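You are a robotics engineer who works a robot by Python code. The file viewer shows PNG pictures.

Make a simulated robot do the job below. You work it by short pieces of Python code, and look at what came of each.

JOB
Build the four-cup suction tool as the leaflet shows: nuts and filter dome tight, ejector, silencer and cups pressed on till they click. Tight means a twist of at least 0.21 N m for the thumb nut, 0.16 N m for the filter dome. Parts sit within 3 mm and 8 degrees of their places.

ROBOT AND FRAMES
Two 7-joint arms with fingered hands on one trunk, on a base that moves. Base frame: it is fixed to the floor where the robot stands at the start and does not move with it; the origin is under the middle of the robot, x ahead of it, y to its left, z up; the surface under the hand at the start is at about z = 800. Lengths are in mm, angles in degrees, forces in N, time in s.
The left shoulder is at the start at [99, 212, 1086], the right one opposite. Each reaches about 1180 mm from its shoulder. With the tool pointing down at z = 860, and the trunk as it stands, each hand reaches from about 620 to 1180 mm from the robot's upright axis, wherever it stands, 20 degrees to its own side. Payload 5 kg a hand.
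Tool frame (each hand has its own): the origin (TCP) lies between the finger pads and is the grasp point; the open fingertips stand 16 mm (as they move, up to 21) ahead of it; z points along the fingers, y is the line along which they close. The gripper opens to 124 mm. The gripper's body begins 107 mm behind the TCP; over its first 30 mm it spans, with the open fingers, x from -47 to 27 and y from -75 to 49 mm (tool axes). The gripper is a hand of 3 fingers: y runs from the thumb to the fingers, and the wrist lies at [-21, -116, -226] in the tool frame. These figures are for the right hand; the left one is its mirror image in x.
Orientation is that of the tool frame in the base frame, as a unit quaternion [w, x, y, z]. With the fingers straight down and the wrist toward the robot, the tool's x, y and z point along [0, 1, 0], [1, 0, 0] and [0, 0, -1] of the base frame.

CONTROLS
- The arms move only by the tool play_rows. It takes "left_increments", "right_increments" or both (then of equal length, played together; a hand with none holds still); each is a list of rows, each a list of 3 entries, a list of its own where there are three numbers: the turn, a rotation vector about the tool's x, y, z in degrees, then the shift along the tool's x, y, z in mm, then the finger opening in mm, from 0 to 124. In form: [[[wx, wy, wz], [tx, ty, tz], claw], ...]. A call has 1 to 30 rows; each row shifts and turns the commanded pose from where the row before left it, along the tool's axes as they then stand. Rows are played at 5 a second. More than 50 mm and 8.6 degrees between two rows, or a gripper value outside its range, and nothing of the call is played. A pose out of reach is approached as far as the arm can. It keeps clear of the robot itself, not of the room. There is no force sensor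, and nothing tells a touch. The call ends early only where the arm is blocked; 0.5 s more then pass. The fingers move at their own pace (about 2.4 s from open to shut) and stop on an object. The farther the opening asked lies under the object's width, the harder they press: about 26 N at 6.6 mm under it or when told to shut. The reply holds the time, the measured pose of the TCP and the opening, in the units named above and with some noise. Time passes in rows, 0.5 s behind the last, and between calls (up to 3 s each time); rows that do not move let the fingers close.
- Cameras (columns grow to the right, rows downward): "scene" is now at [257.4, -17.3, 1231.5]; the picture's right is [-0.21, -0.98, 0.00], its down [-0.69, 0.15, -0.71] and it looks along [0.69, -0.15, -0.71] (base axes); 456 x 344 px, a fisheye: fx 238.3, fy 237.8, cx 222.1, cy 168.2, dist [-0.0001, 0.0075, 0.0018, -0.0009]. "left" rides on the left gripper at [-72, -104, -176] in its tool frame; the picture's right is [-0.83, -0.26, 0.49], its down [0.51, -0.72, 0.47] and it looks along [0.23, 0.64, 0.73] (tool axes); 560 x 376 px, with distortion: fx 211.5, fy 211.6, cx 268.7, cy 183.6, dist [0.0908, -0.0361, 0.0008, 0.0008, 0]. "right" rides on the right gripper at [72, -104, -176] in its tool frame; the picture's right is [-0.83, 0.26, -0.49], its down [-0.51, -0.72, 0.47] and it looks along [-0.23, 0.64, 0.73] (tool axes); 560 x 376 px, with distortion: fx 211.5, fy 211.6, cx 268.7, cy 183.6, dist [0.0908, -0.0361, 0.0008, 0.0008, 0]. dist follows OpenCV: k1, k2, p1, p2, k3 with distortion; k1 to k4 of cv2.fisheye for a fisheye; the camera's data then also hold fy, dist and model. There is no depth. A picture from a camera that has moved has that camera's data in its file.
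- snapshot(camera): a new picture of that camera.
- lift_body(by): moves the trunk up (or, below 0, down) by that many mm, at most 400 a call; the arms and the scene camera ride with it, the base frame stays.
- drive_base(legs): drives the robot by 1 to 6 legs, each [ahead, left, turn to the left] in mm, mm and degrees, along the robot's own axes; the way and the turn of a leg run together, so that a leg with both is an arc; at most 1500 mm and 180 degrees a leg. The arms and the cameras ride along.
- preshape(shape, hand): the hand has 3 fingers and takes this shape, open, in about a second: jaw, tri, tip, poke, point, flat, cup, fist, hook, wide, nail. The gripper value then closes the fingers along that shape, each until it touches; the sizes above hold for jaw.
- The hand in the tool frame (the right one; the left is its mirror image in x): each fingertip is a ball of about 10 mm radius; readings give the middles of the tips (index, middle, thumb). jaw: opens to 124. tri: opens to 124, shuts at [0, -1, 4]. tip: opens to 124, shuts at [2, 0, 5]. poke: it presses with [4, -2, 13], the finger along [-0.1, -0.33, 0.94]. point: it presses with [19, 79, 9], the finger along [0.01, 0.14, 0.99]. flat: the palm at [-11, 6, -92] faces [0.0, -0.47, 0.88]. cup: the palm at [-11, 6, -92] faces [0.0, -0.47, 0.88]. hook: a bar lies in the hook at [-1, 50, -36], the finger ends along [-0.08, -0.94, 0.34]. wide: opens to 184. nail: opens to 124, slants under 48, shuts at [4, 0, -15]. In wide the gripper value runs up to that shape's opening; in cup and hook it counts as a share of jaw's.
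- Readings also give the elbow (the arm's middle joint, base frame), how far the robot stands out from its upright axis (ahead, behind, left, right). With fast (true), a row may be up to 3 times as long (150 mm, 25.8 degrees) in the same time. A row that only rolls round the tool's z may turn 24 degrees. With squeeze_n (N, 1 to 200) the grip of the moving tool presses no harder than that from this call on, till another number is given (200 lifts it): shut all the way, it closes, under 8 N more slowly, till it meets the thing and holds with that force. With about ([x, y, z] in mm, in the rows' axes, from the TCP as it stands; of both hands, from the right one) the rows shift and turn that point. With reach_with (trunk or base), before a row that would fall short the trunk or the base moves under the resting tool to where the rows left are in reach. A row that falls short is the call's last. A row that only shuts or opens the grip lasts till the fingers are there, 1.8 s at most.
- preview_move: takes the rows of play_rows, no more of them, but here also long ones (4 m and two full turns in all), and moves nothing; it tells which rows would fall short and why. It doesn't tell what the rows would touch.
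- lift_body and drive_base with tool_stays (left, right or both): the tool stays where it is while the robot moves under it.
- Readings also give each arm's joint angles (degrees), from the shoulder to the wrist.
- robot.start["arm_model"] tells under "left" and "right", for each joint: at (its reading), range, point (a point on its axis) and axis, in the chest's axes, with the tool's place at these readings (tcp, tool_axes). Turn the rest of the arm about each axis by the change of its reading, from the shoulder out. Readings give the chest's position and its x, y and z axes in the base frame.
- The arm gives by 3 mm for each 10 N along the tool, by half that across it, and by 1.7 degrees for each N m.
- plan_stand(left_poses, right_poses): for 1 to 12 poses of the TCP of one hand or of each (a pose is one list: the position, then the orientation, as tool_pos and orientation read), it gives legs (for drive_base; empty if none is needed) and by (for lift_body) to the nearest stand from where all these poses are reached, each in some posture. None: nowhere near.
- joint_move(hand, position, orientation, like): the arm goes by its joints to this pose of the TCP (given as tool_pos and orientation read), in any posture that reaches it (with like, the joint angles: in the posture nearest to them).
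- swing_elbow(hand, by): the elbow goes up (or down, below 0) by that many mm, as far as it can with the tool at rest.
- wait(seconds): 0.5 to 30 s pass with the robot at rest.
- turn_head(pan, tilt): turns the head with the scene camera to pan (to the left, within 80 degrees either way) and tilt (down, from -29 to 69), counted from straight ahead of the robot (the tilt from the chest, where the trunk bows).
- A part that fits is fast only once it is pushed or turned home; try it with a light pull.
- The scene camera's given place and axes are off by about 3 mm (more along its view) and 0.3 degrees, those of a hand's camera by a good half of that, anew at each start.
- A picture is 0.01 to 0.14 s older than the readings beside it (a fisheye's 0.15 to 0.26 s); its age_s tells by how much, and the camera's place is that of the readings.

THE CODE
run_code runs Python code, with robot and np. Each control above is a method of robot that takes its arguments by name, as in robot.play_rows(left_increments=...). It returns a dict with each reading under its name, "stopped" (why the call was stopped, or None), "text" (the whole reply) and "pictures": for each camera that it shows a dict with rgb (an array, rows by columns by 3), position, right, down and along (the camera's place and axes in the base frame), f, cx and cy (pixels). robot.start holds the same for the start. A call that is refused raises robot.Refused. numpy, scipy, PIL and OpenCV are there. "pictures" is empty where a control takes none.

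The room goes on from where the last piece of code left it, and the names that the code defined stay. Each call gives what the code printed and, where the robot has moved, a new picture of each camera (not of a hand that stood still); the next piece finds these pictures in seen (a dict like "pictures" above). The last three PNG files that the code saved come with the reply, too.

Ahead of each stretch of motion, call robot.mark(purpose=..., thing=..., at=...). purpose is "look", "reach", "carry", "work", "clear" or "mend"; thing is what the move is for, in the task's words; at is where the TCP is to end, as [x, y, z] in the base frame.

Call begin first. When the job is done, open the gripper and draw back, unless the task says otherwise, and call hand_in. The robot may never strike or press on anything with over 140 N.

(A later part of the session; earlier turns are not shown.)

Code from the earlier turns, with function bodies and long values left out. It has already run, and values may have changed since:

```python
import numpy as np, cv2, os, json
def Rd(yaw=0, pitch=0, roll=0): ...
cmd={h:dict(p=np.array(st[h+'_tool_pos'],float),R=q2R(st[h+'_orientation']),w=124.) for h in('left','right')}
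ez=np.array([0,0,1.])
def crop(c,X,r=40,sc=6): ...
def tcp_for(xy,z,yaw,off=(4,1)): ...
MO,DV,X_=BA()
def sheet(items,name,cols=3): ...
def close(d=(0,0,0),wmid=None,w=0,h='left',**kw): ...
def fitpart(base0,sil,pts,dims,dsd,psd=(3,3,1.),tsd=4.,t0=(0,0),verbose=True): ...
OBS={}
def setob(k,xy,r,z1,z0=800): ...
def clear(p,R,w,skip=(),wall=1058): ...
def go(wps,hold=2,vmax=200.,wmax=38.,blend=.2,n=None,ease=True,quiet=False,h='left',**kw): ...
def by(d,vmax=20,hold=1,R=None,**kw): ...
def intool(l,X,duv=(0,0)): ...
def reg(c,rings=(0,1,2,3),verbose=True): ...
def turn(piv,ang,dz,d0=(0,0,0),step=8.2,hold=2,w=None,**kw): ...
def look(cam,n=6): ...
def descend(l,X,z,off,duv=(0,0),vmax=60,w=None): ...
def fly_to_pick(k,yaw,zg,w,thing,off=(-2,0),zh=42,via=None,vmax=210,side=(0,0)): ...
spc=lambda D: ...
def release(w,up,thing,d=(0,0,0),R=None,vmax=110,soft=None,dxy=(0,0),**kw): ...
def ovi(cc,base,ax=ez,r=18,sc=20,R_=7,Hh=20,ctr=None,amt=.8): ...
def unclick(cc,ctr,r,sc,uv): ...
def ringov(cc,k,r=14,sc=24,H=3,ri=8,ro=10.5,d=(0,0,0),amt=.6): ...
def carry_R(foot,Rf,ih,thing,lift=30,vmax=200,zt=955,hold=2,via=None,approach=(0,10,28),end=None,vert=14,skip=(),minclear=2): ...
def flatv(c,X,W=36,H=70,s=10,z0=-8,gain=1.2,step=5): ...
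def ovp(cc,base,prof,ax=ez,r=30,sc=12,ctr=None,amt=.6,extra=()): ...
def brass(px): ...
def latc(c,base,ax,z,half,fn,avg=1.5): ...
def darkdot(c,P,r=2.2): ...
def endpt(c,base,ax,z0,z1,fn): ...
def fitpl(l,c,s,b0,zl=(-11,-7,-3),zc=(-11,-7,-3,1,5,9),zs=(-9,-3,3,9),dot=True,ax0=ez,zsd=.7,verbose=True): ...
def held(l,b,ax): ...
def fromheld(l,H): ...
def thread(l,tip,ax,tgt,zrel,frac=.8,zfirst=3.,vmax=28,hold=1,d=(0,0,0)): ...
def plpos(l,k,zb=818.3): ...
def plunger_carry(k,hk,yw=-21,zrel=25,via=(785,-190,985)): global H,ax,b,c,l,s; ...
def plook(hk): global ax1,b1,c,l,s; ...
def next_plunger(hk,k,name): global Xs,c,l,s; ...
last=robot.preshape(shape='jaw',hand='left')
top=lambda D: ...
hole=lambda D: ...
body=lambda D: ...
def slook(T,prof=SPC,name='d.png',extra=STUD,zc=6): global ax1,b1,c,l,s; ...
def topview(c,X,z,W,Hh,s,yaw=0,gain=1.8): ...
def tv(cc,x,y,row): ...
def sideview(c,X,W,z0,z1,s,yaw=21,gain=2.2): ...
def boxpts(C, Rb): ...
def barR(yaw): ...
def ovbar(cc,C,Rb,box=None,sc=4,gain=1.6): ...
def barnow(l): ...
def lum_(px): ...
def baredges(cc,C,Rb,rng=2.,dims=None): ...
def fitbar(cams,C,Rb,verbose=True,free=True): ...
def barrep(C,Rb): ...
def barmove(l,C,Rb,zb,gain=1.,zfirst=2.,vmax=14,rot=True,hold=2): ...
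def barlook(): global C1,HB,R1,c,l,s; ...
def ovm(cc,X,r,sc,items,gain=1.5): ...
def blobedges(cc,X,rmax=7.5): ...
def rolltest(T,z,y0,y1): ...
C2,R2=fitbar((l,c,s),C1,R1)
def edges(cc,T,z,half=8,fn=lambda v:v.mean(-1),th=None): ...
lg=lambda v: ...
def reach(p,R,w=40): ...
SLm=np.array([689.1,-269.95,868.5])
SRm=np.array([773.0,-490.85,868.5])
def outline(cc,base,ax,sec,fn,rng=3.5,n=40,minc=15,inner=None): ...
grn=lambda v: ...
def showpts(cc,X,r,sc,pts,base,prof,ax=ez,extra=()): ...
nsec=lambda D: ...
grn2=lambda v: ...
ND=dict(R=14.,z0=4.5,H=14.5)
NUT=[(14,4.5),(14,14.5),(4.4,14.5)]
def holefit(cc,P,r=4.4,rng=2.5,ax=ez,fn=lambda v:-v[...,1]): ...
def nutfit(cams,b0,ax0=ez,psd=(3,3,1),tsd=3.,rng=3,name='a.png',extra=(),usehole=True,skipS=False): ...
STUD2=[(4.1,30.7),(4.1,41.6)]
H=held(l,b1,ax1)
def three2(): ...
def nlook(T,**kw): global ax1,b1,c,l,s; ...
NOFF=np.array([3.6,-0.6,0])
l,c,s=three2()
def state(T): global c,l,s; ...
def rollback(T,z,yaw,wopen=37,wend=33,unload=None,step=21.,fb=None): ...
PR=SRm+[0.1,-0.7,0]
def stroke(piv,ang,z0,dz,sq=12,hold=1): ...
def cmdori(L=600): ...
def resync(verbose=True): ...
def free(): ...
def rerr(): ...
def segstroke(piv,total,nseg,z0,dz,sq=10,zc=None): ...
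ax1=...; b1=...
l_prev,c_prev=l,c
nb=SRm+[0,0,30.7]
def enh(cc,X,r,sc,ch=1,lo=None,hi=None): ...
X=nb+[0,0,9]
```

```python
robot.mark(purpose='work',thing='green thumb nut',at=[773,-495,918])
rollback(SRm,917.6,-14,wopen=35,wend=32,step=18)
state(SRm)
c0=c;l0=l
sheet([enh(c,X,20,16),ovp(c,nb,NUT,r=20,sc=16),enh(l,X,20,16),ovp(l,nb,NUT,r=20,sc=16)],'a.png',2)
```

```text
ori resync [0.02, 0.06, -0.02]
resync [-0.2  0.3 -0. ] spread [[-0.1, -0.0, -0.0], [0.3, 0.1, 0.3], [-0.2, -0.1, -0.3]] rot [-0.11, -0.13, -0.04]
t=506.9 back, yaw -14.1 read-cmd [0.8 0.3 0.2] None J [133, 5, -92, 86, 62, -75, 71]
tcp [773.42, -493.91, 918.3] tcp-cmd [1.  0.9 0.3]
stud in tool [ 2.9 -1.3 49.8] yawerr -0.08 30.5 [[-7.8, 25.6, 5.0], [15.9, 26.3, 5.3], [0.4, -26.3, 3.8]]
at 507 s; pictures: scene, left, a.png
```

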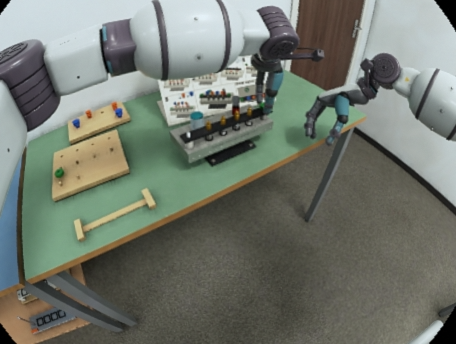

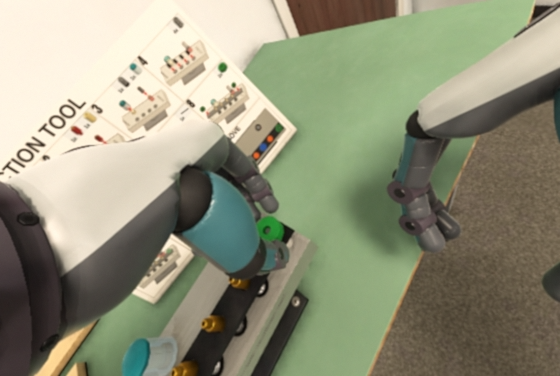

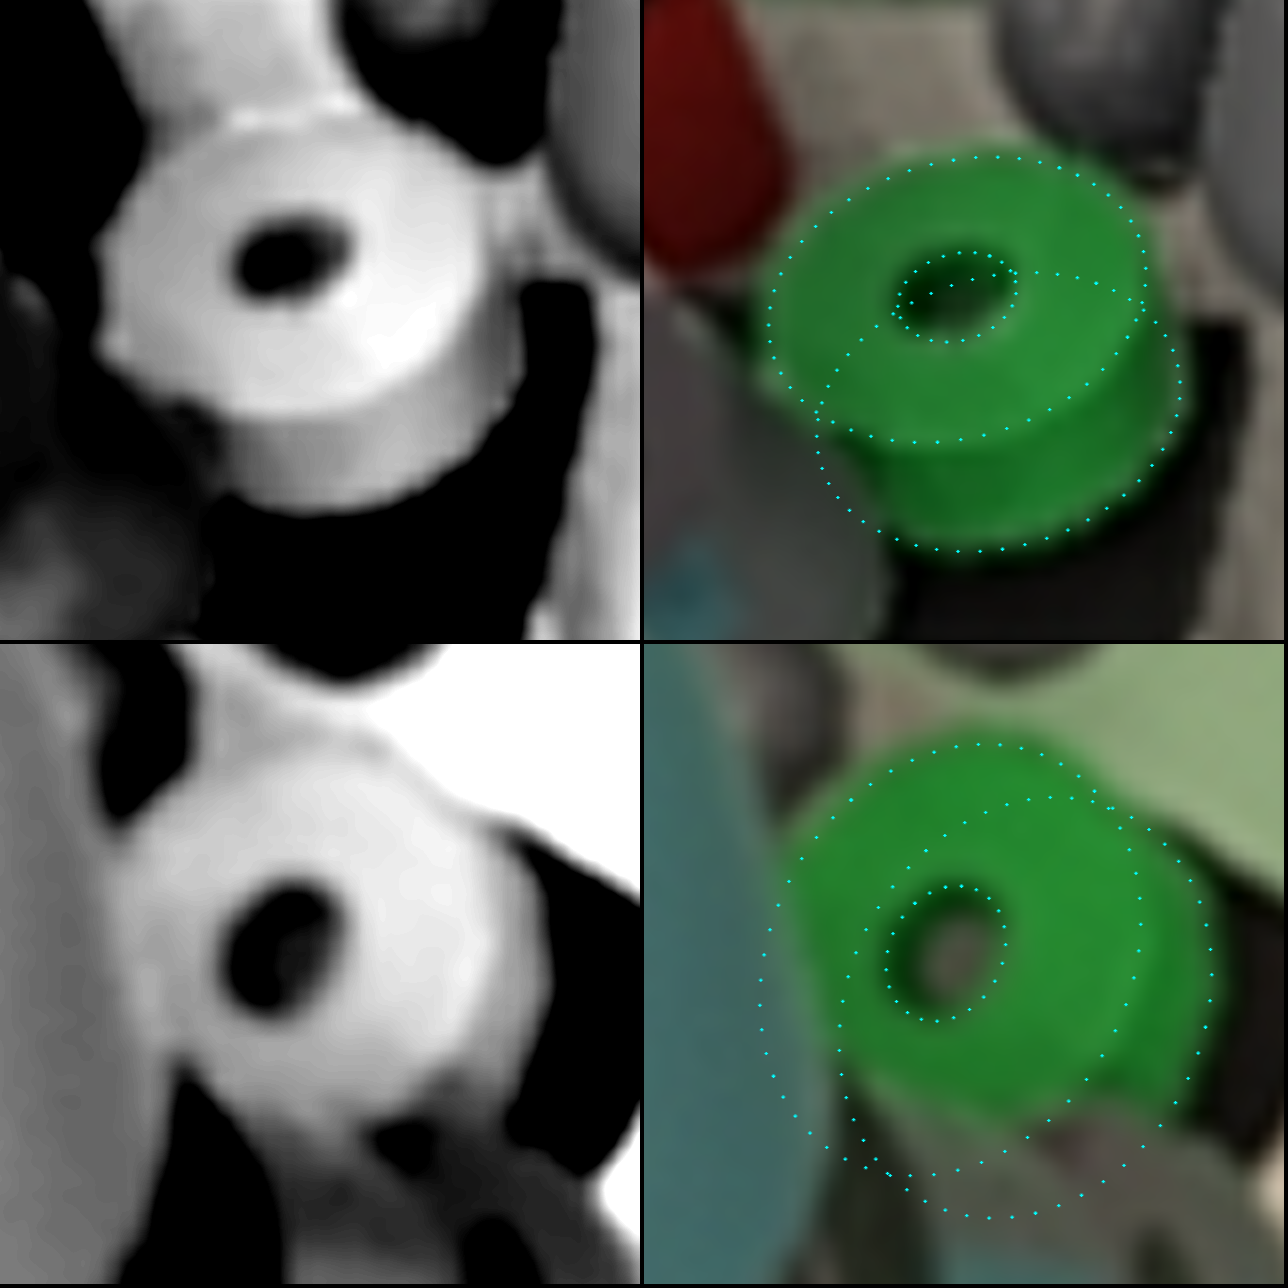

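```python
def shift(a,b,box):
    x0,y0,x1,y1=box;A=a['rgb'][y0:y1,x0:x1].astype(np.float32).mean(-1);B=b['rgb'][y0-5:y1+5,x0-5:x1+5].astype(np.float32).mean(-1)
    k=8;A=cv2.resize(A,None,fx=k,fy=k,interpolation=cv2.INTER_CUBIC);B=cv2.resize(B,None,fx=k,fy=k,interpolation=cv2.INTER_CUBIC)
    m=cv2.matchTemplate(B,A,cv2.TM_CCOEFF_NORMED);_,v,_,p=cv2.minMaxLoc(m);return (p[0]/k-5,p[1]/k-5,round(v,2))
TH=(262,240,288,266);FI=(252,190,276,212)
close(squeeze_n=20)
state(SRm);lg0=l
d=np.r_[PR[:2],917.7]-cmd['left']['R']@NOFF-cmd['left']['p'];print(d)
log=[]
for i in range(2):
    turn(PR,-8,0,d0=d*.5,hold=0);d=d*0
    state(SRm);print('thumb shift px',shift(lg0,l,TH),'finger',shift(lg0,l,FI))
sheet([ovp(lg0,nb,NUT,r=40,sc=8),ovp(l,nb,NUT,r=40,sc=8),ovp(c,nb,NUT,r=30,sc=10)],'a.png',3)
```

```text
t=508.0 closed pos [ 773.  -494.6  917.8] bias [ 0.5  0.3 -0.1] w 18.7 tips [[-9.3, 16.6, 4.5], [16.6, 18.2, 5.1], [0.2, -23.4, 4.0]] None
tcp [772.56, -493.72, 918.28] tcp-cmd [0.1 1.1 0.3]
stud in tool [ 2.9 -0.4 49.8] yawerr -0.17 18.7 [[-9.3, 16.6, 4.5], [16.6, 18.2, 5.1], [0.2, -23.4, 4.0]]
[ 0.3 -0.3 -0.3]
t=508.9 yaw -22.0 pos [ 773.2 -494.   918.1] read-cmd [1.  1.  0.3] rot [0.04, -0.15, 0.41] w 17.1 [[-7.8, 16.8, 4.9], [16.2, 16.4, 4.1], [-2.0, -21.4, 4.4]] None J [132, 6, -92, 86, 64, -71, 64]
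tcp [773.11, -493.06, 917.74] tcp-cmd [ 1.   1.9 -0.1]
stud in tool [ 1.9 -1.  49.2] yawerr 0.41 17.1 [[-7.8, 16.8, 4.9], [16.2, 16.4, 4.1], [-2.0, -21.4, 4.4]]
thumb shift px (1.375, -2.125, 0.96) finger (0.0, 0.375, 0.95)
t=509.8 yaw -30.0 pos [ 773.1 -492.9  917.2] read-cmd [ 1.4  1.9 -0.6] rot [0.08, -0.25, 0.43] w 17.1 [[-8.8, 16.2, 4.9], [16.8, 15.8, 3.3], [-4.3, -20.4, 4.5]] None J [131, 8, -91, 86, 66, -67, 55]
tcp [772.77, -492.44, 917.81] tcp-cmd [ 1.1  2.3 -0. ]
stud in tool [ 1.3 -0.7 49.3] yawerr 0.42 17.1 [[-8.8, 16.2, 4.9], [16.8, 15.8, 3.3], [-4.3, -20.4, 4.5]]
thumb shift px (2.5, -4.375, 0.91) finger (0.25, -0.125, 0.77)
at 510 s; pictures: scene, left, a.png
```

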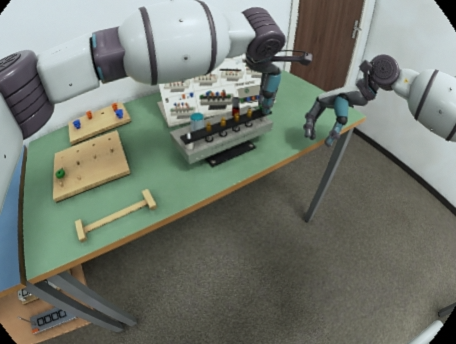

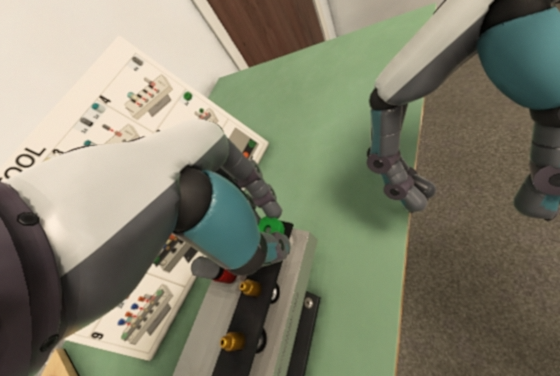

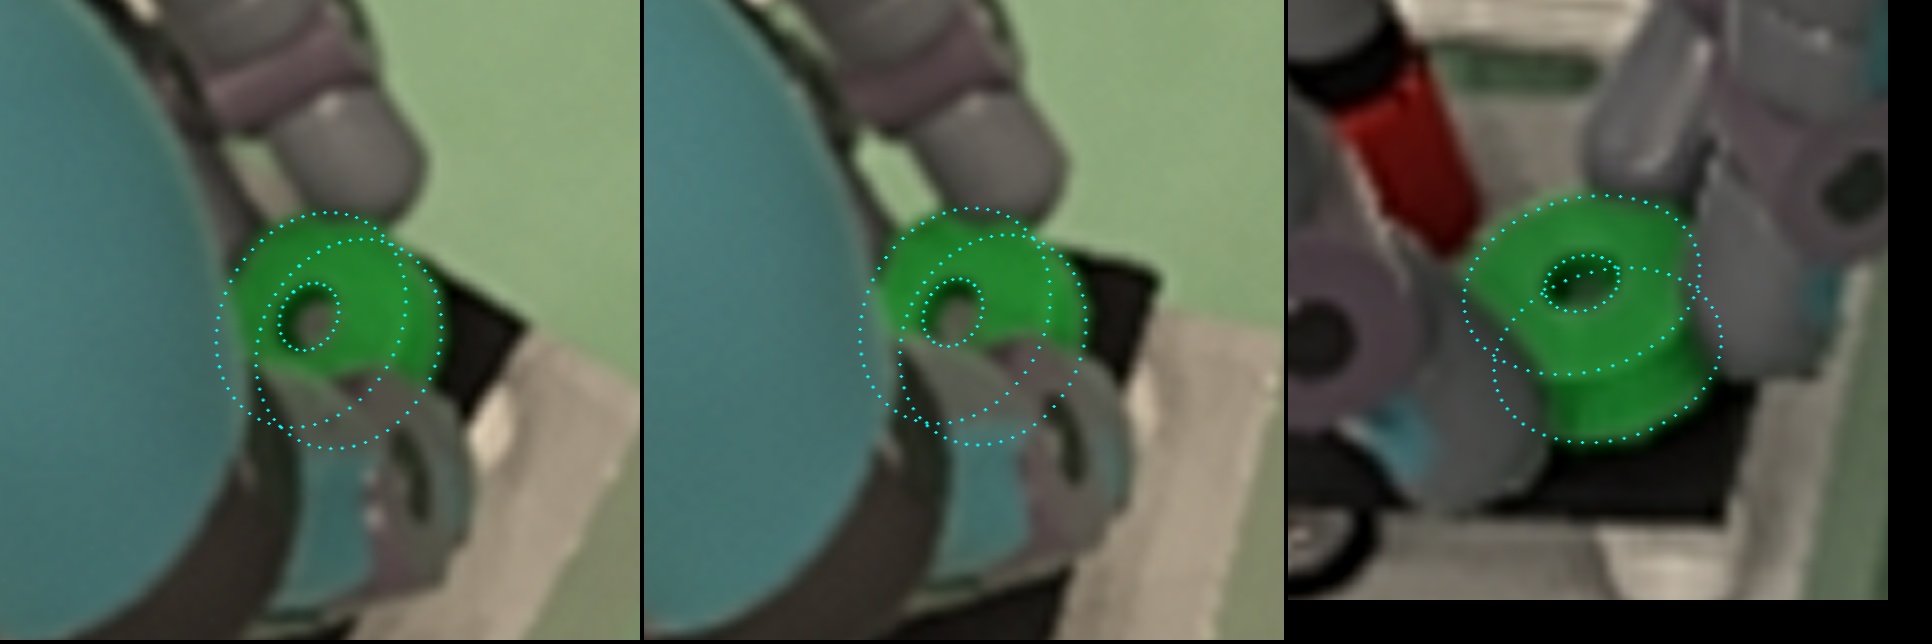

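```python
turn(PR,-7,0,hold=0)
state(SRm);print('thumb shift px',shift(lg0,l,TH),'finger',shift(lg0,l,FI))
sheet([ovp(lg0,nb,NUT,r=40,sc=8),ovp(l,nb,NUT,r=40,sc=8),ovp(c,nb,NUT,r=30,sc=10)],'a.png',3)
```

```text
t=510.7 yaw -37.0 pos [ 773.1 -493.1  917.3] read-cmd [ 1.8  1.5 -0.5] rot [0.06, -0.51, 0.61] w 17.3 [[-8.8, 16.2, 4.9], [16.1, 16.6, 4.0], [-5.3, -20.3, 4.0]] None J [130, 9, -90, 86, 68, -64, 46]
tcp [772.66, -492.47, 917.75] tcp-cmd [ 1.3  2.1 -0.1]
stud in tool [ 1.2 -0.9 49.3] yawerr 0.61 17.3 [[-8.8, 16.2, 4.9], [16.1, 16.6, 4.0], [-5.3, -20.3, 4.0]]
thumb shift px (2.875, -5.0, 0.81) finger (0.25, -0.125, 0.79)
at 511 s; pictures: scene, left, a.png
```

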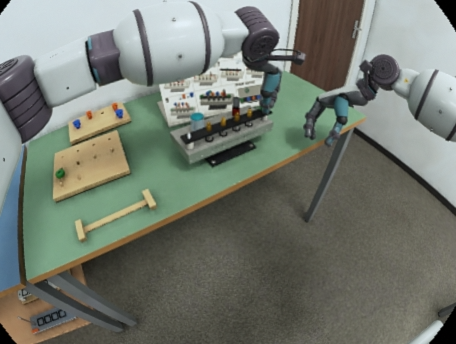

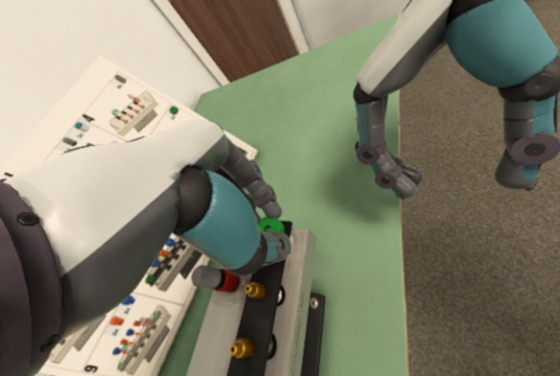

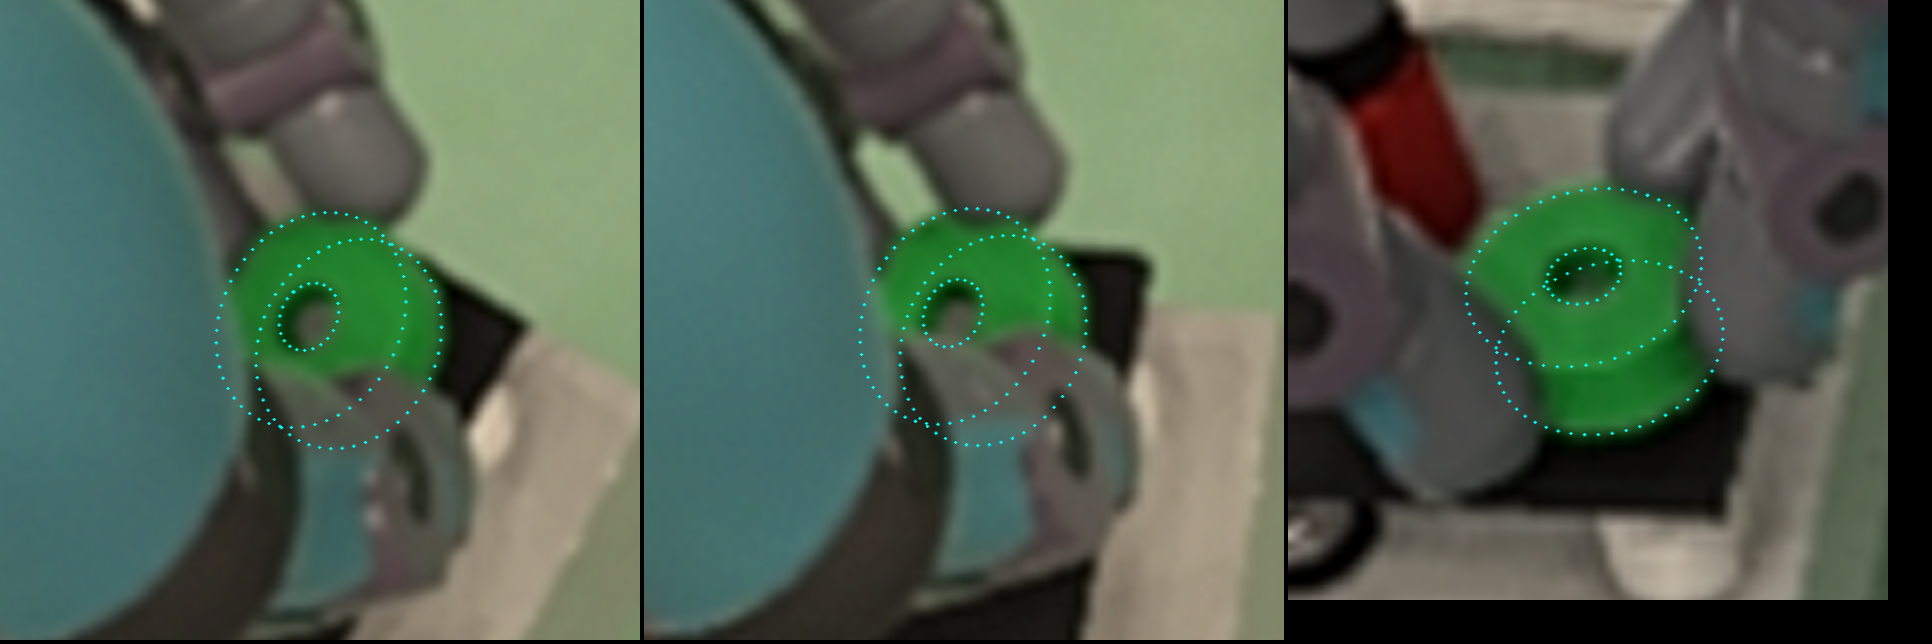

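```python
release(36,34,'green thumb nut',soft=[24],dxy=(-4,10))
setob('nR',SRm,15,914);
for y in(85,95,105,-75,-85):
    t=reach(tcp_for(X_['nutL'],837,y),Rd(y));print(y,t[:200].replace('\n',' | '))
for z,w in((917.5,19),(921,19),(918,35),(924,35),(928,35)):
    print(z,w,[(y,clear(tcp_for(SLm,z,y,(3.6,-.6) if w<25 else (0,0)),Rd(y),w,skip=('sL','spL'))[0]) for y in range(70,-171,-15)])
print([ (j['range']) for j in robot.start['arm_model']['left']['joints']] if 'joints' in robot.start['arm_model']['left'] else robot.start['arm_model']['left'])
```

```text
released t 513.5 [ 768.1 -481.9  953.6] 35.5 None
85 every row is in reach | left fingertips at the last pose, as now bent (base frame): [[726.0, 139.0, 832.0], [703.0, 142.0, 832.0], [713.0, 84.0, 833.0]]
95 every row is in reach | left fingertips at the last pose, as now bent (base frame): [[721.0, 141.0, 832.0], [698.0, 140.0, 832.0], [718.0, 85.0, 833.0]]
105 every row is in reach | left fingertips at the last pose, as now bent (base frame): [[716.0, 142.0, 832.0], [694.0, 137.0, 832.0], [723.0, 86.0, 833.0]]
-75 every row is in reach | left fingertips at the last pose, as now bent (base frame): [[707.0, 86.0, 832.0], [729.0, 91.0, 832.0], [700.0, 142.0, 833.0]]
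-85 every row is in reach | left fingertips at the last pose, as now bent (base frame): [[702.0, 87.0, 832.0], [725.0, 88.0, 832.0], [705.0, 144.0, 833.0]]
917.5 19 [(70, 21.5), (55, 27.3), (40, 32.2), (25, 28.9), (10, 24.6), (-5, 21.7), (-20, 15.1), (-35, 7.8), (-50, 4.1), (-65, 6.8), (-80, 4.6), (-95, 5.3), (-110, 10.9), (-125, 18.7), (-140, 24.3), (-155, 30.0), (-170, 36.1)]
921 19 [(70, 22.5), (55, 27.9), (40, 32.6), (25, 30.6), (10, 26.4), (-5, 22.2), (-20, 15.8), (-35, 9.0), (-50, 6.2), (-65, 9.1), (-80, 7.1), (-95, 6.8), (-110, 12.0), (-125, 19.4), (-140, 24.5), (-155, 30.2), (-170, 36.3)]
918 35 [(70, 22.4), (55, 29.6), (40, 36.7), (25, 29.5), (10, 22.3), (-5, 18.8), (-20, 17.9), (-35, 8.6), (-50, 0.6), (-65, 0.6), (-80, -0.1), (-95, -1.5), (-110, 6.4), (-125, 14.5), (-140, 21.9), (-155, 30.0), (-170, 32.2)]
924 35 [(70, 23.5), (55, 30.6), (40, 37.5), (25, 32.0), (10, 25.9), (-5, 22.8), (-20, 19.0), (-35, 10.5), (-50, 4.3), (-65, 4.3), (-80, 3.8), (-95, 2.3), (-110, 7.9), (-125, 15.5), (-140, 22.7), (-155, 30.7), (-170, 34.5)]
928 35 [(70, 24.2), (55, 31.5), (40, 38.5), (25, 33.7), (10, 28.4), (-5, 25.7), (-20, 19.7), (-35, 12.2), (-50, 6.9), (-65, 7.3), (-80, 6.7), (-95, 5.0), (-110, 9.2), (-125, 16.3), (-140, 23.8), (-155, 31.6), (-170, 36.1)]
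{'at': [104.38, 37.85, -19.59, 99.85, 47.52, -115.05, 23.82], 'range': [[-66.0, 170.0], [-23.0, 147.0], [-147.0, 147.0], [2.0, 144.0], [-164.0, 164.0], [-115.0, 115.0], [-172.0, 172.0]], 'point': [[20.0, 127.9, 0.0], [20.0, 211.7, 0.0], [129.8, 299.8, 28.1], [384.7, 495.8, 128.4], [388.2, 464.2, 270.7], [338.6, 354.3, 545.8], [391.3, 354.3, 529.8]], 'axis': [[0.0, -1.0, 0.0], [-0.2484, 0.0, 0.9687], [-0.7649, -0.6136, -0.1961], [0.6432, -0.7439, -0.1811], [0.1651, 0.3658, -0.916], [-0.1169, -0.9149, -0.3864], [-0.9571, 0.0, 0.2897]], 'slides': [False, False, False, False, False, False, False], 'tcp': [565.2, 333.0, 432.0], 'tool_axes': [[0.0, 1.0, -0.0001], [0.8074, 0.0001, 0.59], [0.59, -0.0001, -0.8074]]}
at 514 s; pictures: scene, left
```

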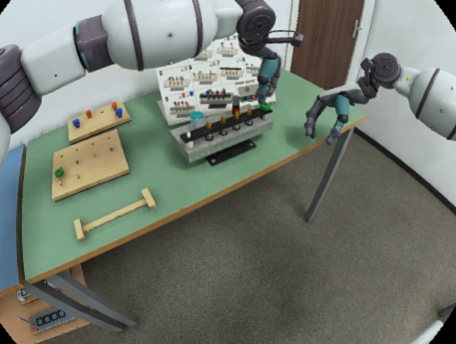

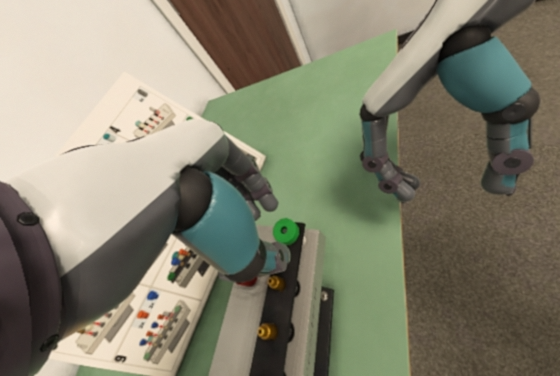

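```python
fly_to_pick('nutL',92,837,44,'green thumb nut',off=(3.5,0),zh=40,via=(738,-170,960))
l=look('left');s=look('scene',12)
N0=np.r_[X_['nutL'][:2],818.3]
pl_=outline(l,N0,ez,nsec(ND),grn2,minc=40);ps_=outline(s,N0,ez,nsec(ND),grn2,rng=2.5,n=24,minc=20);ph=holefit(l,N0+[0,0,14.5],4.1)
Nb,Nax,D=fitpart(N0,[(l,nsec,pl_),(s,nsec,ps_),(l,lambda D:[(D['r'],D['H'])],ph)],[],dict(ND,r=4.),{'R':.5,'z0':1,'H':.3,'r':.5},psd=(3,3,.5),tsd=.3)
print('in tool',intool(l,Nb+[0,0,D['H']]))
sheet([showpts(l,N0+[0,0,10],40,9,list(pl_)+list(ph),Nb,NUT,extra=[(np.r_[OBS['pg_nL'][0],818],[(4,0),(4,10)]),(np.r_[OBS['pg_d'][0],818],[(4,0),(4,10)])]),showpts(s,N0+[0,0,10],14,24,ps_,Nb,NUT)],'a.png',2)
Lcups2=l
```

```text
path clearance (14.0, 'ejB', [760.0, -405.0, 954.0])
t=518.5 rows 23 pos [717.1 113.  876.1] read-cmd [-0.5 -0.4 -0.6] rot [-0.11, -0.0, -0.17] w 43.2 None J [145, 48, -115, 104, 78, -107, 142]
base [713.06, 113.44, 818.4] tilt [0. 0.] sd [0.15, 0.19, 0.35, 0.3, 0.3] {'R': 13.9, 'z0': 5.7, 'H': 14.5, 'r': 4.0} res [ 0.   0.1  0.   0.2  0.2  0.1  0.2  0.2 -0.2 -0.   0.1  0.   0.1  0.2  0.1 -0.  -0.2 -0.3 -0.3 -0.2 -0.2 -0.   0.2  0.2  0.3  0.5  0.3  0.1 -0.2 -0.3 -0.3
 -0.1 -0.5 -0.3 -0.2 -0.1 -0.  -0.  -0.1 -0.1 -0.1 -0.1  0.1 -0.  -0.2 -0.1  0.1  0.2  0.2  0.1 -0.  -0.1 -0.3 -0.3 -0.4 -0.5 -0.   0.1  0.  -0.  -0.   0.
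  0.   0.   0.1  0.1  0.1  0.1 -0.1 -0.1 -0.2 -0.1]
in tool [ 2.4  0.7 42.5]
at 518 s; pictures: scene, left, a.png
```

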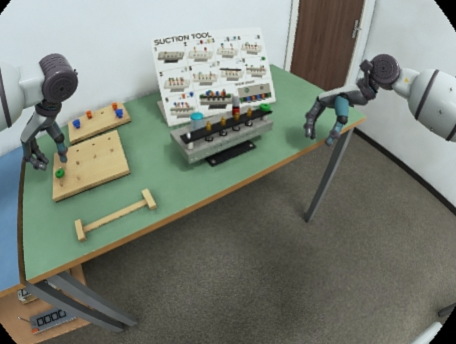

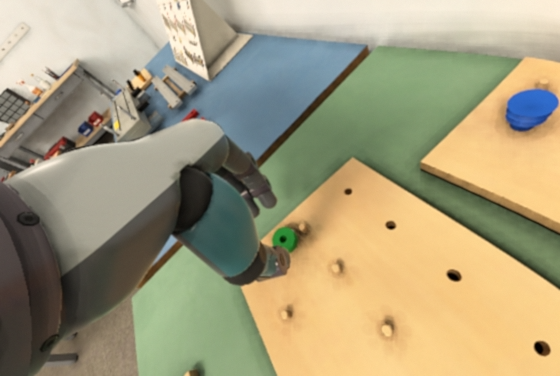

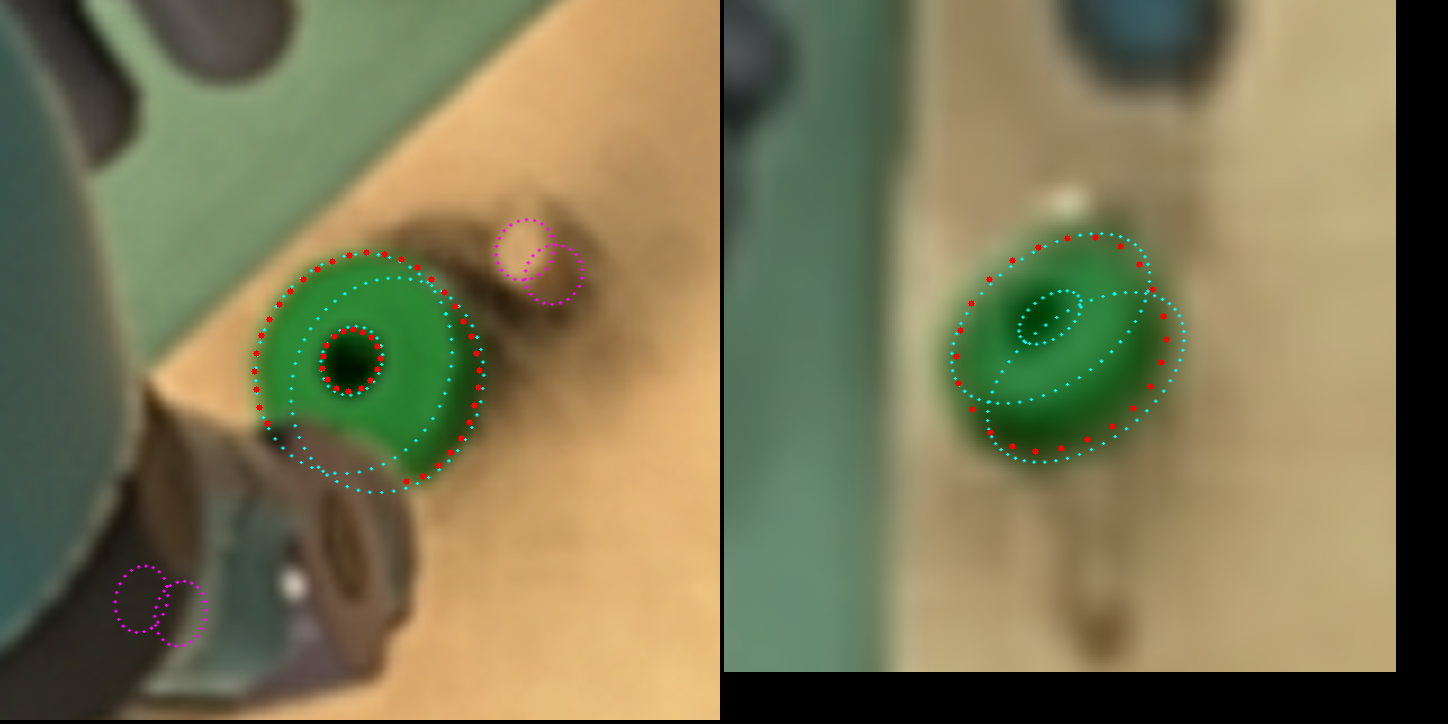

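```python
descend(l,Nb+[0,0,14.5],836.2,(3.6,-0.2),w=39)
l=look('left');it=intool(l,Nb+[0,0,14.5]);print(l['tp'][0],l['tp'][0]-cmd['left']['p'],'in tool',it,last['left_fingertips'])
assert abs(it[0]-3.6)<2.2 and abs(it[1])<2.5 and it[2]<4.6
close(squeeze_n=12)
l=look('left');s=look('scene',12)
b1,ax1=nutfit((l,s),Nb+[0,-1,0],psd=(3,3,.4),tsd=2);H=held(l,b1,ax1);print(H)
```

```text
part in tool [ 2.4  0.7 42.5] shift [1.2 0.9 0. ] -39.2
t=520.2 rows 7 pos [718.3 113.6 839.4] read-cmd [-0.5 -0.8  1.9] rot [-0.11, -0.0, -0.17] w 39.5 None J [142, 48, -115, 104, 76, -105, 143]
[717.7 114.  839.5] [-1.1 -0.4  2. ] in tool [ 4.6 -0.5  6.6] [[-7.5, 29.5, 5.5], [14.6, 29.5, 5.4], [0.4, -29.7, 4.3]]
Traceback (most recent call last):
  File "code261", line 3, in <module>
    assert abs(it[0]-3.6)<2.2 and abs(it[1])<2.5 and it[2]<4.6
           ^^^^^^^^^^^^^^^^^^^^^^^^^^^^^^^^^^^^^^^^^^^^^^^^^^^
AssertionError
at 520 s; pictures: scene, left
```

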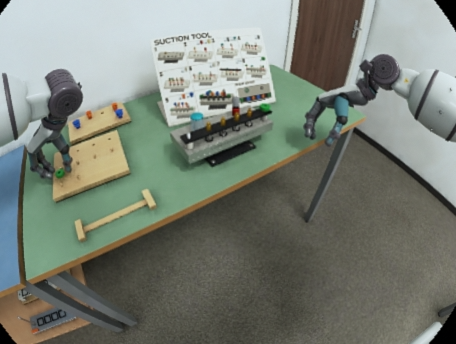

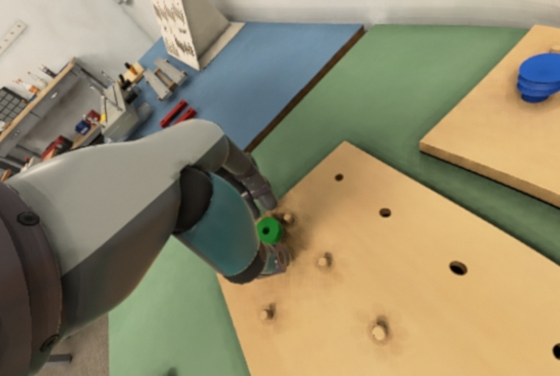

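```python
s=look('scene',12)
pl_=outline(l,Nb,ez,nsec(ND),grn2,minc=40);ps_=outline(s,Nb,ez,nsec(ND),grn2,rng=2.5,n=24,minc=20);ph=holefit(l,Nb+[0,0,14.5],4.1)
pl_=pl_[pl_[:,0]>261]
Nb2,Nax,D=fitpart(Nb,[(l,nsec,pl_),(s,nsec,ps_),(l,lambda D:[(D['r'],D['H'])],ph)],[],dict(ND,r=4.),{'R':.5,'z0':1,'H':.3,'r':.5},psd=(3,3,2),tsd=.3,verbose=False)
print(Nb2,Nb,intool(l,Nb2+[0,0,14.5]))
sheet([showpts(l,Nb+[0,0,10],50,7,list(pl_)+list(ph),Nb,NUT,extra=[(np.r_[OBS[k][0],818],[(4,0),(4,10)]) for k in('pg_nL','pg_d','pg_a','pg_c')]),showpts(s,Nb+[0,0,10],28,12,ps_,Nb,NUT)],'a.png',2)
```

```text
[713.1 114.2 818.2] [713.1 113.4 818.4] [4.6 0.4 6.8]
at 520 s; pictures: a.png
```

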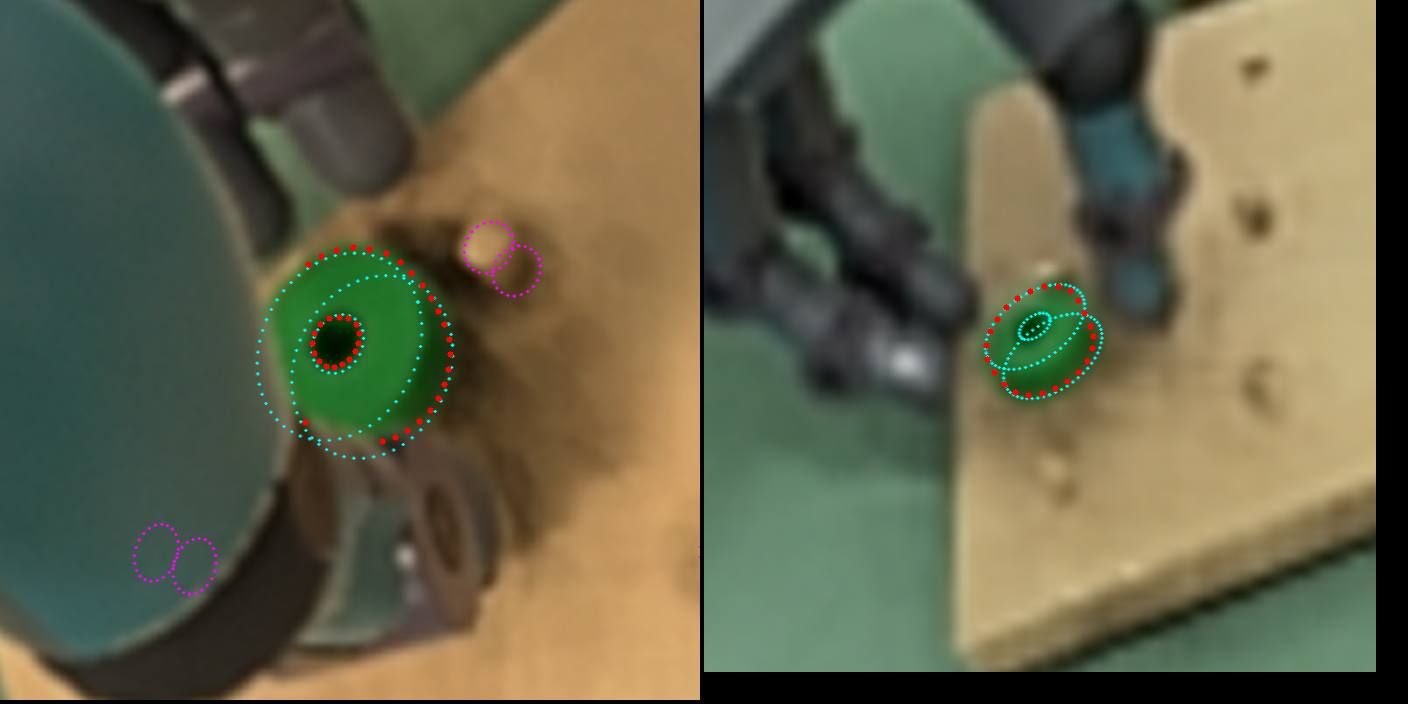

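```python
Nb=Nb2
go([(cmd['left']['p']+[0,0,-2.2],None,36)],vmax=15,hold=0)
l=look('left');it=intool(l,Nb+[0,0,14.5]);print(l['tp'][0],l['tp'][0]-cmd['left']['p'],'in tool',it,last['left_fingertips'])
assert abs(it[0]-3.6)<2.2 and abs(it[1])<2.5 and 2.4<it[2]<5
close(squeeze_n=12)
l=look('left');s=look('scene',12)
b1,ax1=nutfit((l,s),Nb+[0,-1,0],psd=(3,3,.4),tsd=2);H=held(l,b1,ax1);print(H)
```

```text
t=521.0 rows 2 pos [719.3 115.4 837.1] read-cmd [0.5 1.  1.8] rot [-0.11, -0.0, -0.17] w 35.7 None J [144, 48, -117, 104, 77, -104, 144]
[717.8 115.1 837.4] [-1.   0.7  2.1] in tool [ 4.7 -0.7  4.8] [[-8.2, 27.1, 5.5], [15.0, 28.1, 5.4], [0.1, -27.8, 2.2]]
t=522.3 closed pos [719.4 115.1 836.9] bias [0.6 0.7 1.6] w 20.3 tips [[-8.1, 15.9, 5.1], [14.1, 18.7, 5.3], [0.0, -24.3, 4.5]] None
nut base [713.02, 113.56, 817.95] tilt [1.5, -1.4] {'R': 13.9, 'z0': 4.6, 'H': 14.4, 'r': 3.9}
(array([ 4.9, -1. , 19.3]), array([-0., -0., -1.]))
at 522 s; pictures: scene, left, a.png
```

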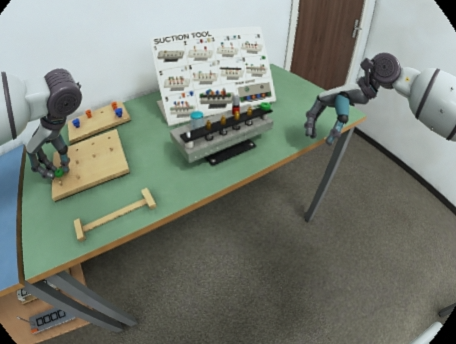

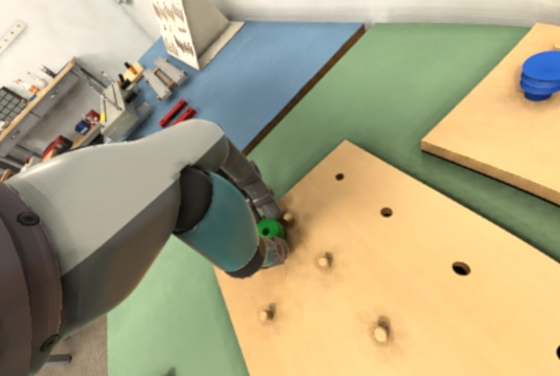

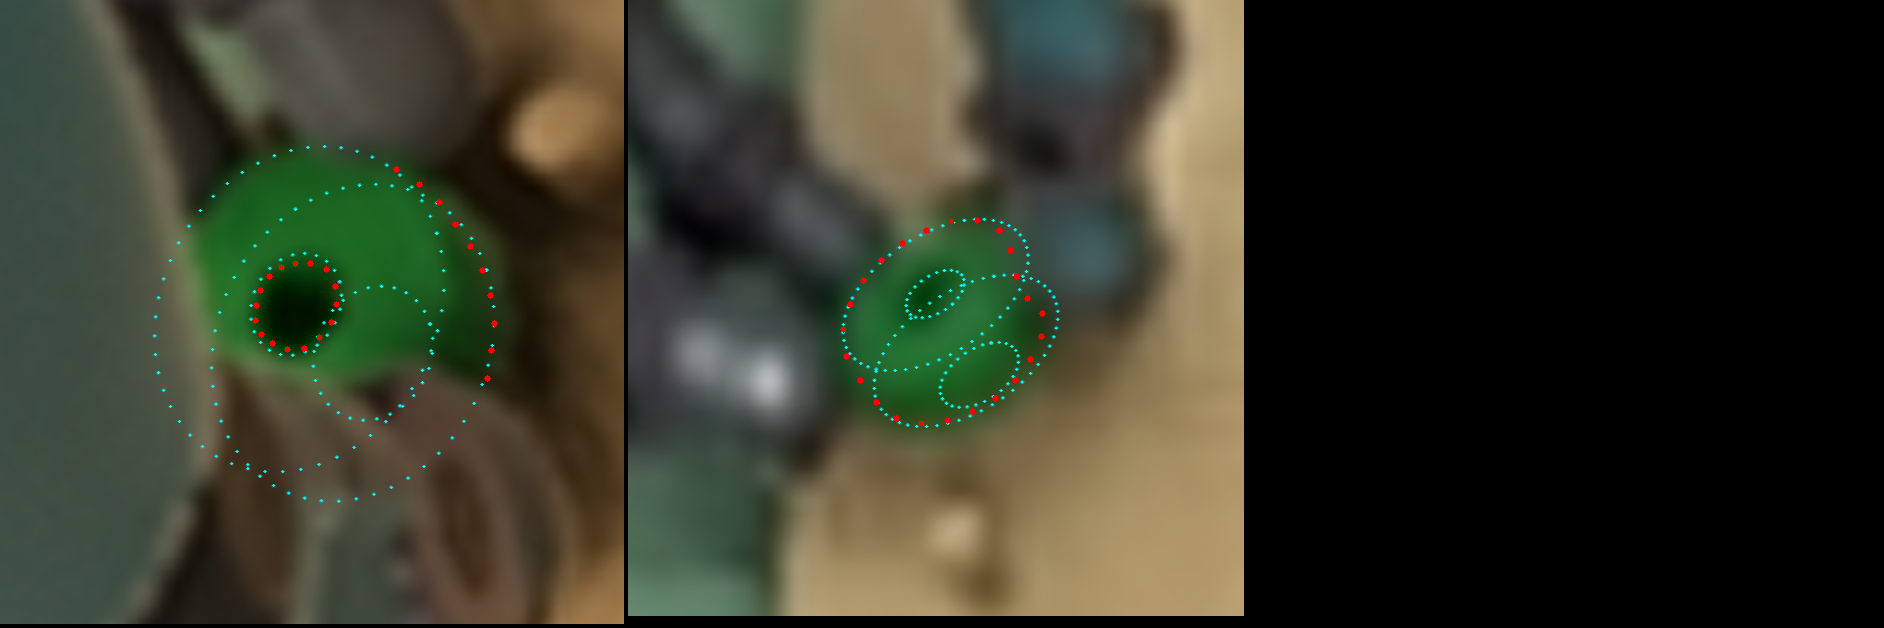

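```python
del OBS['nutL']
robot.mark(purpose='carry',thing='green thumb nut',at=[689,-270,923])
by((0,0,24),vmax=40,hold=0)
l=look('left');s=look('scene',12)
b1,ax1=fromheld(l,H);print(b1,last['left_width'],last['left_fingertips'])
b1,ax1=nutfit((l,s),b1,ax1,name='b.png');H=held(l,b1,ax1);print(H)
assert 17<last['left_width']<22 and H[0][2]<21 and np.degrees(np.linalg.norm(ax1[:2]))<6
foot=SLm+[0,0,41.6+7]
carry_R(foot,Rd(68),H[0],'green thumb nut',lift=8,via=(698,-120,950),zt=960,approach=(0,14,20),vert=10,end=899.2,skip=())
l,c,s=three2()
b1,ax1=fromheld(l,H);print('rigid',b1-SLm,np.degrees(ax1[:2]),last['left_width'],last['left_fingertips'])
b1,ax1=nutfit((l,c,s),b1,ax1,extra=[(SLm,STUD2)]);print(b1-SLm,held(l,b1,ax1))
```

```text
t=523.8 rows 5 pos [717.8 113.7 859.6] read-cmd [-1.  -0.7  0.3] rot [-0.11, -0.0, -0.17] w 19.3 None J [145, 48, -116, 104, 77, -106, 143]
[712.  112.6 840.6] 19.3 [[-9.6, 15.8, 4.4], [14.1, 18.7, 5.3], [-1.0, -21.6, 4.1]]
nut base [712.34, 113.47, 840.41] tilt [1.0, -2.2] {'R': 14.0, 'z0': 4.5, 'H': 14.5, 'r': 3.7}
(array([ 4.5, -0.2, 19.5]), array([-0., -0., -1.]))
path clearance (17.8, 'sL', [694.0, -272.0, 937.0])
t=527.3 rows 17 pos [ 693.6 -272.9  937.4] read-cmd [-0.8 -1.1  0.8] rot [-0.13, -0.09, 0.1] w 19.4 None J [150, 12, -110, 99, 92, -105, 148]
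tcp [692.74, -272.76, 937.54] tcp-cmd [-1.6 -1.   0.9]
rigid [-0.6 -1.4 49.5] [-0.1 -2.3] 19.4 [[-8.5, 16.3, 5.1], [14.1, 18.7, 5.3], [0.3, -21.3, 3.2]]
nut base [688.16, -271.51, 917.99] tilt [0.8, -0.6] {'R': 14.1, 'z0': 4.3, 'H': 14.6, 'r': 3.8}
[-0.9 -1.6 49.5] (array([ 4.8, -0.5, 19.5]), array([-0., -0., -1.]))
at 527 s; pictures: scene, left, b.png, a.png
```

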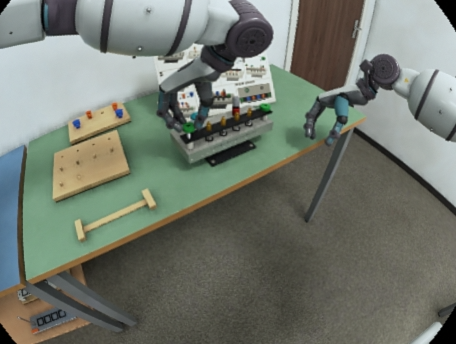

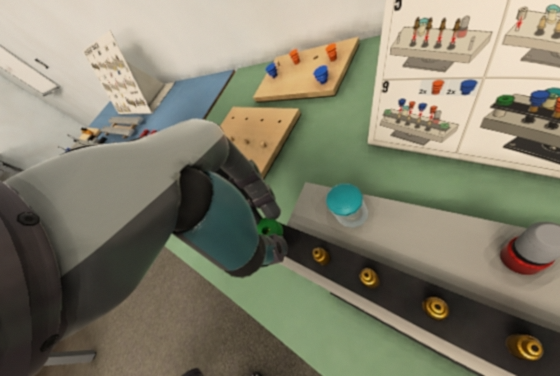

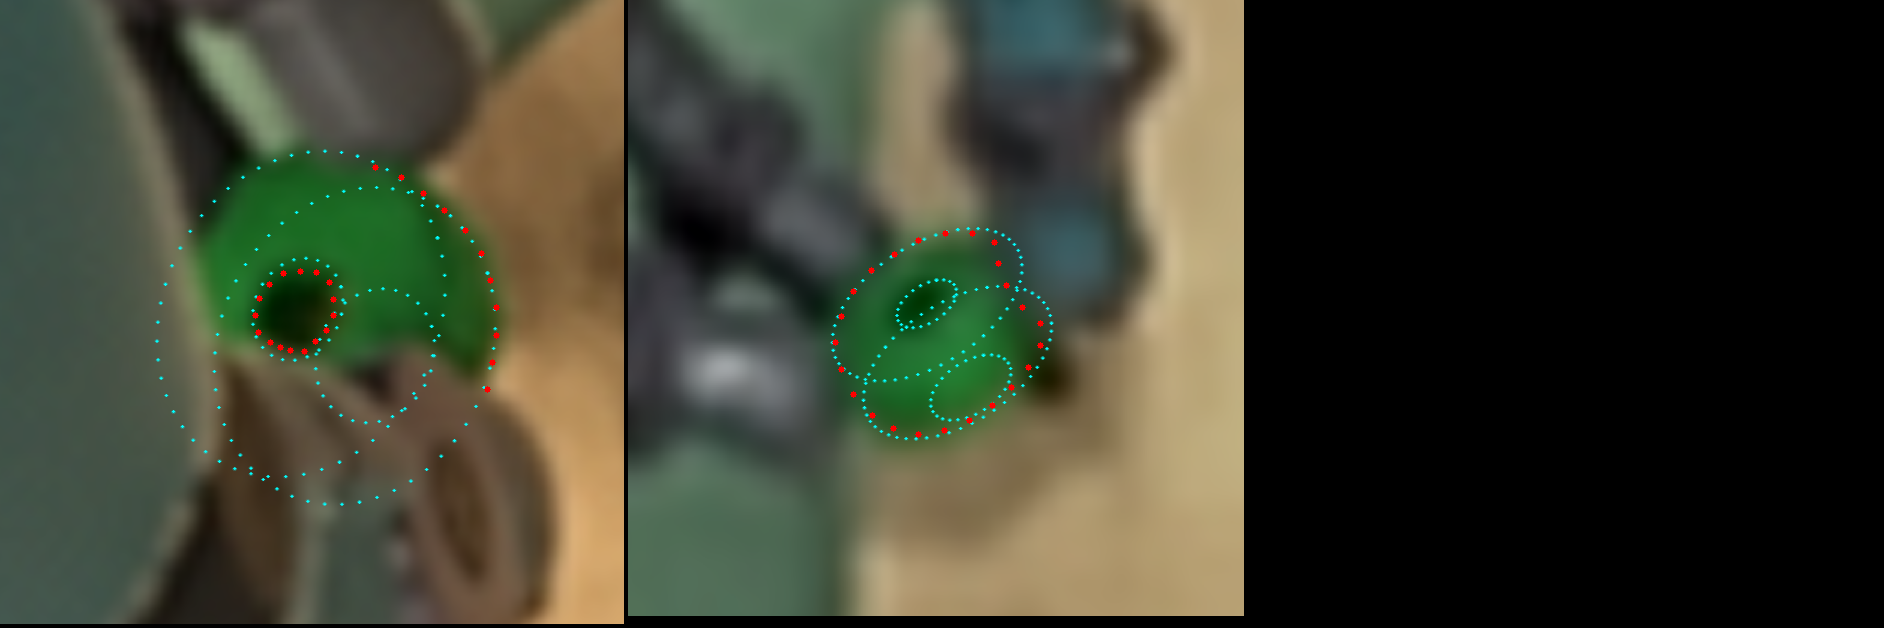

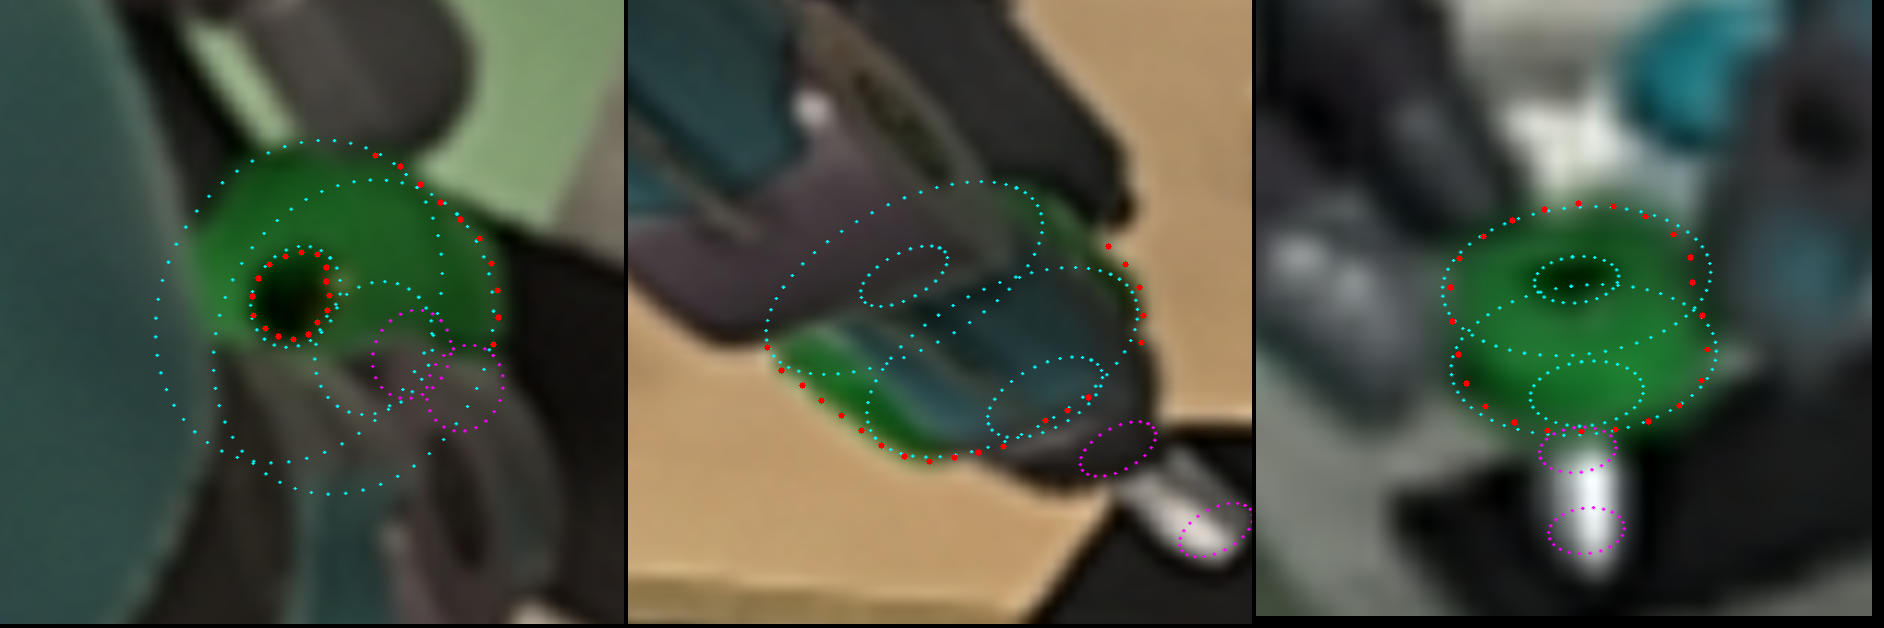

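```python
for cc in(c,s):
    o=[edges(cc,SLm,z,fn=lambda v:np.minimum(v.mean(-1),140)) for z in(32,33.5,35)];print(cc['cam'],o[0][0],[(round(x[1],2),round(x[2],1)) for x in o])
lr=reg(l,(),True);print(lr['tp'][0]-l['tp'][0])
sheet([ovbar(c,C2,R2,sc=6),ovbar(lr,C2,R2,sc=4,box=(250,170,560,376))],'b.png',1)
sheet([flatv(c,SLm,W=50,H=70,s=10,z0=10),flatv(s,SLm,W=50,H=70,s=10,z0=10)],'a.png',2)
```

```text
right [ 1.  -0.2  0. ] [(np.float64(-0.13), np.float64(8.2)), (np.float64(-0.01), np.float64(8.3)), (np.float64(0.2), np.float64(8.1))]
scene [-0. -1.  0.] [(np.float64(0.67), np.float64(6.0)), (np.float64(0.69), np.float64(6.4)), (np.float64(0.7), np.float64(6.6))]
reg left [0.28, -0.26, 0.16, -0.0, -0.01, 0.04] n 70 in 64 rings 0
[ 0.3 -0.3  0.2]
at 527 s; pictures: b.png, a.png
```

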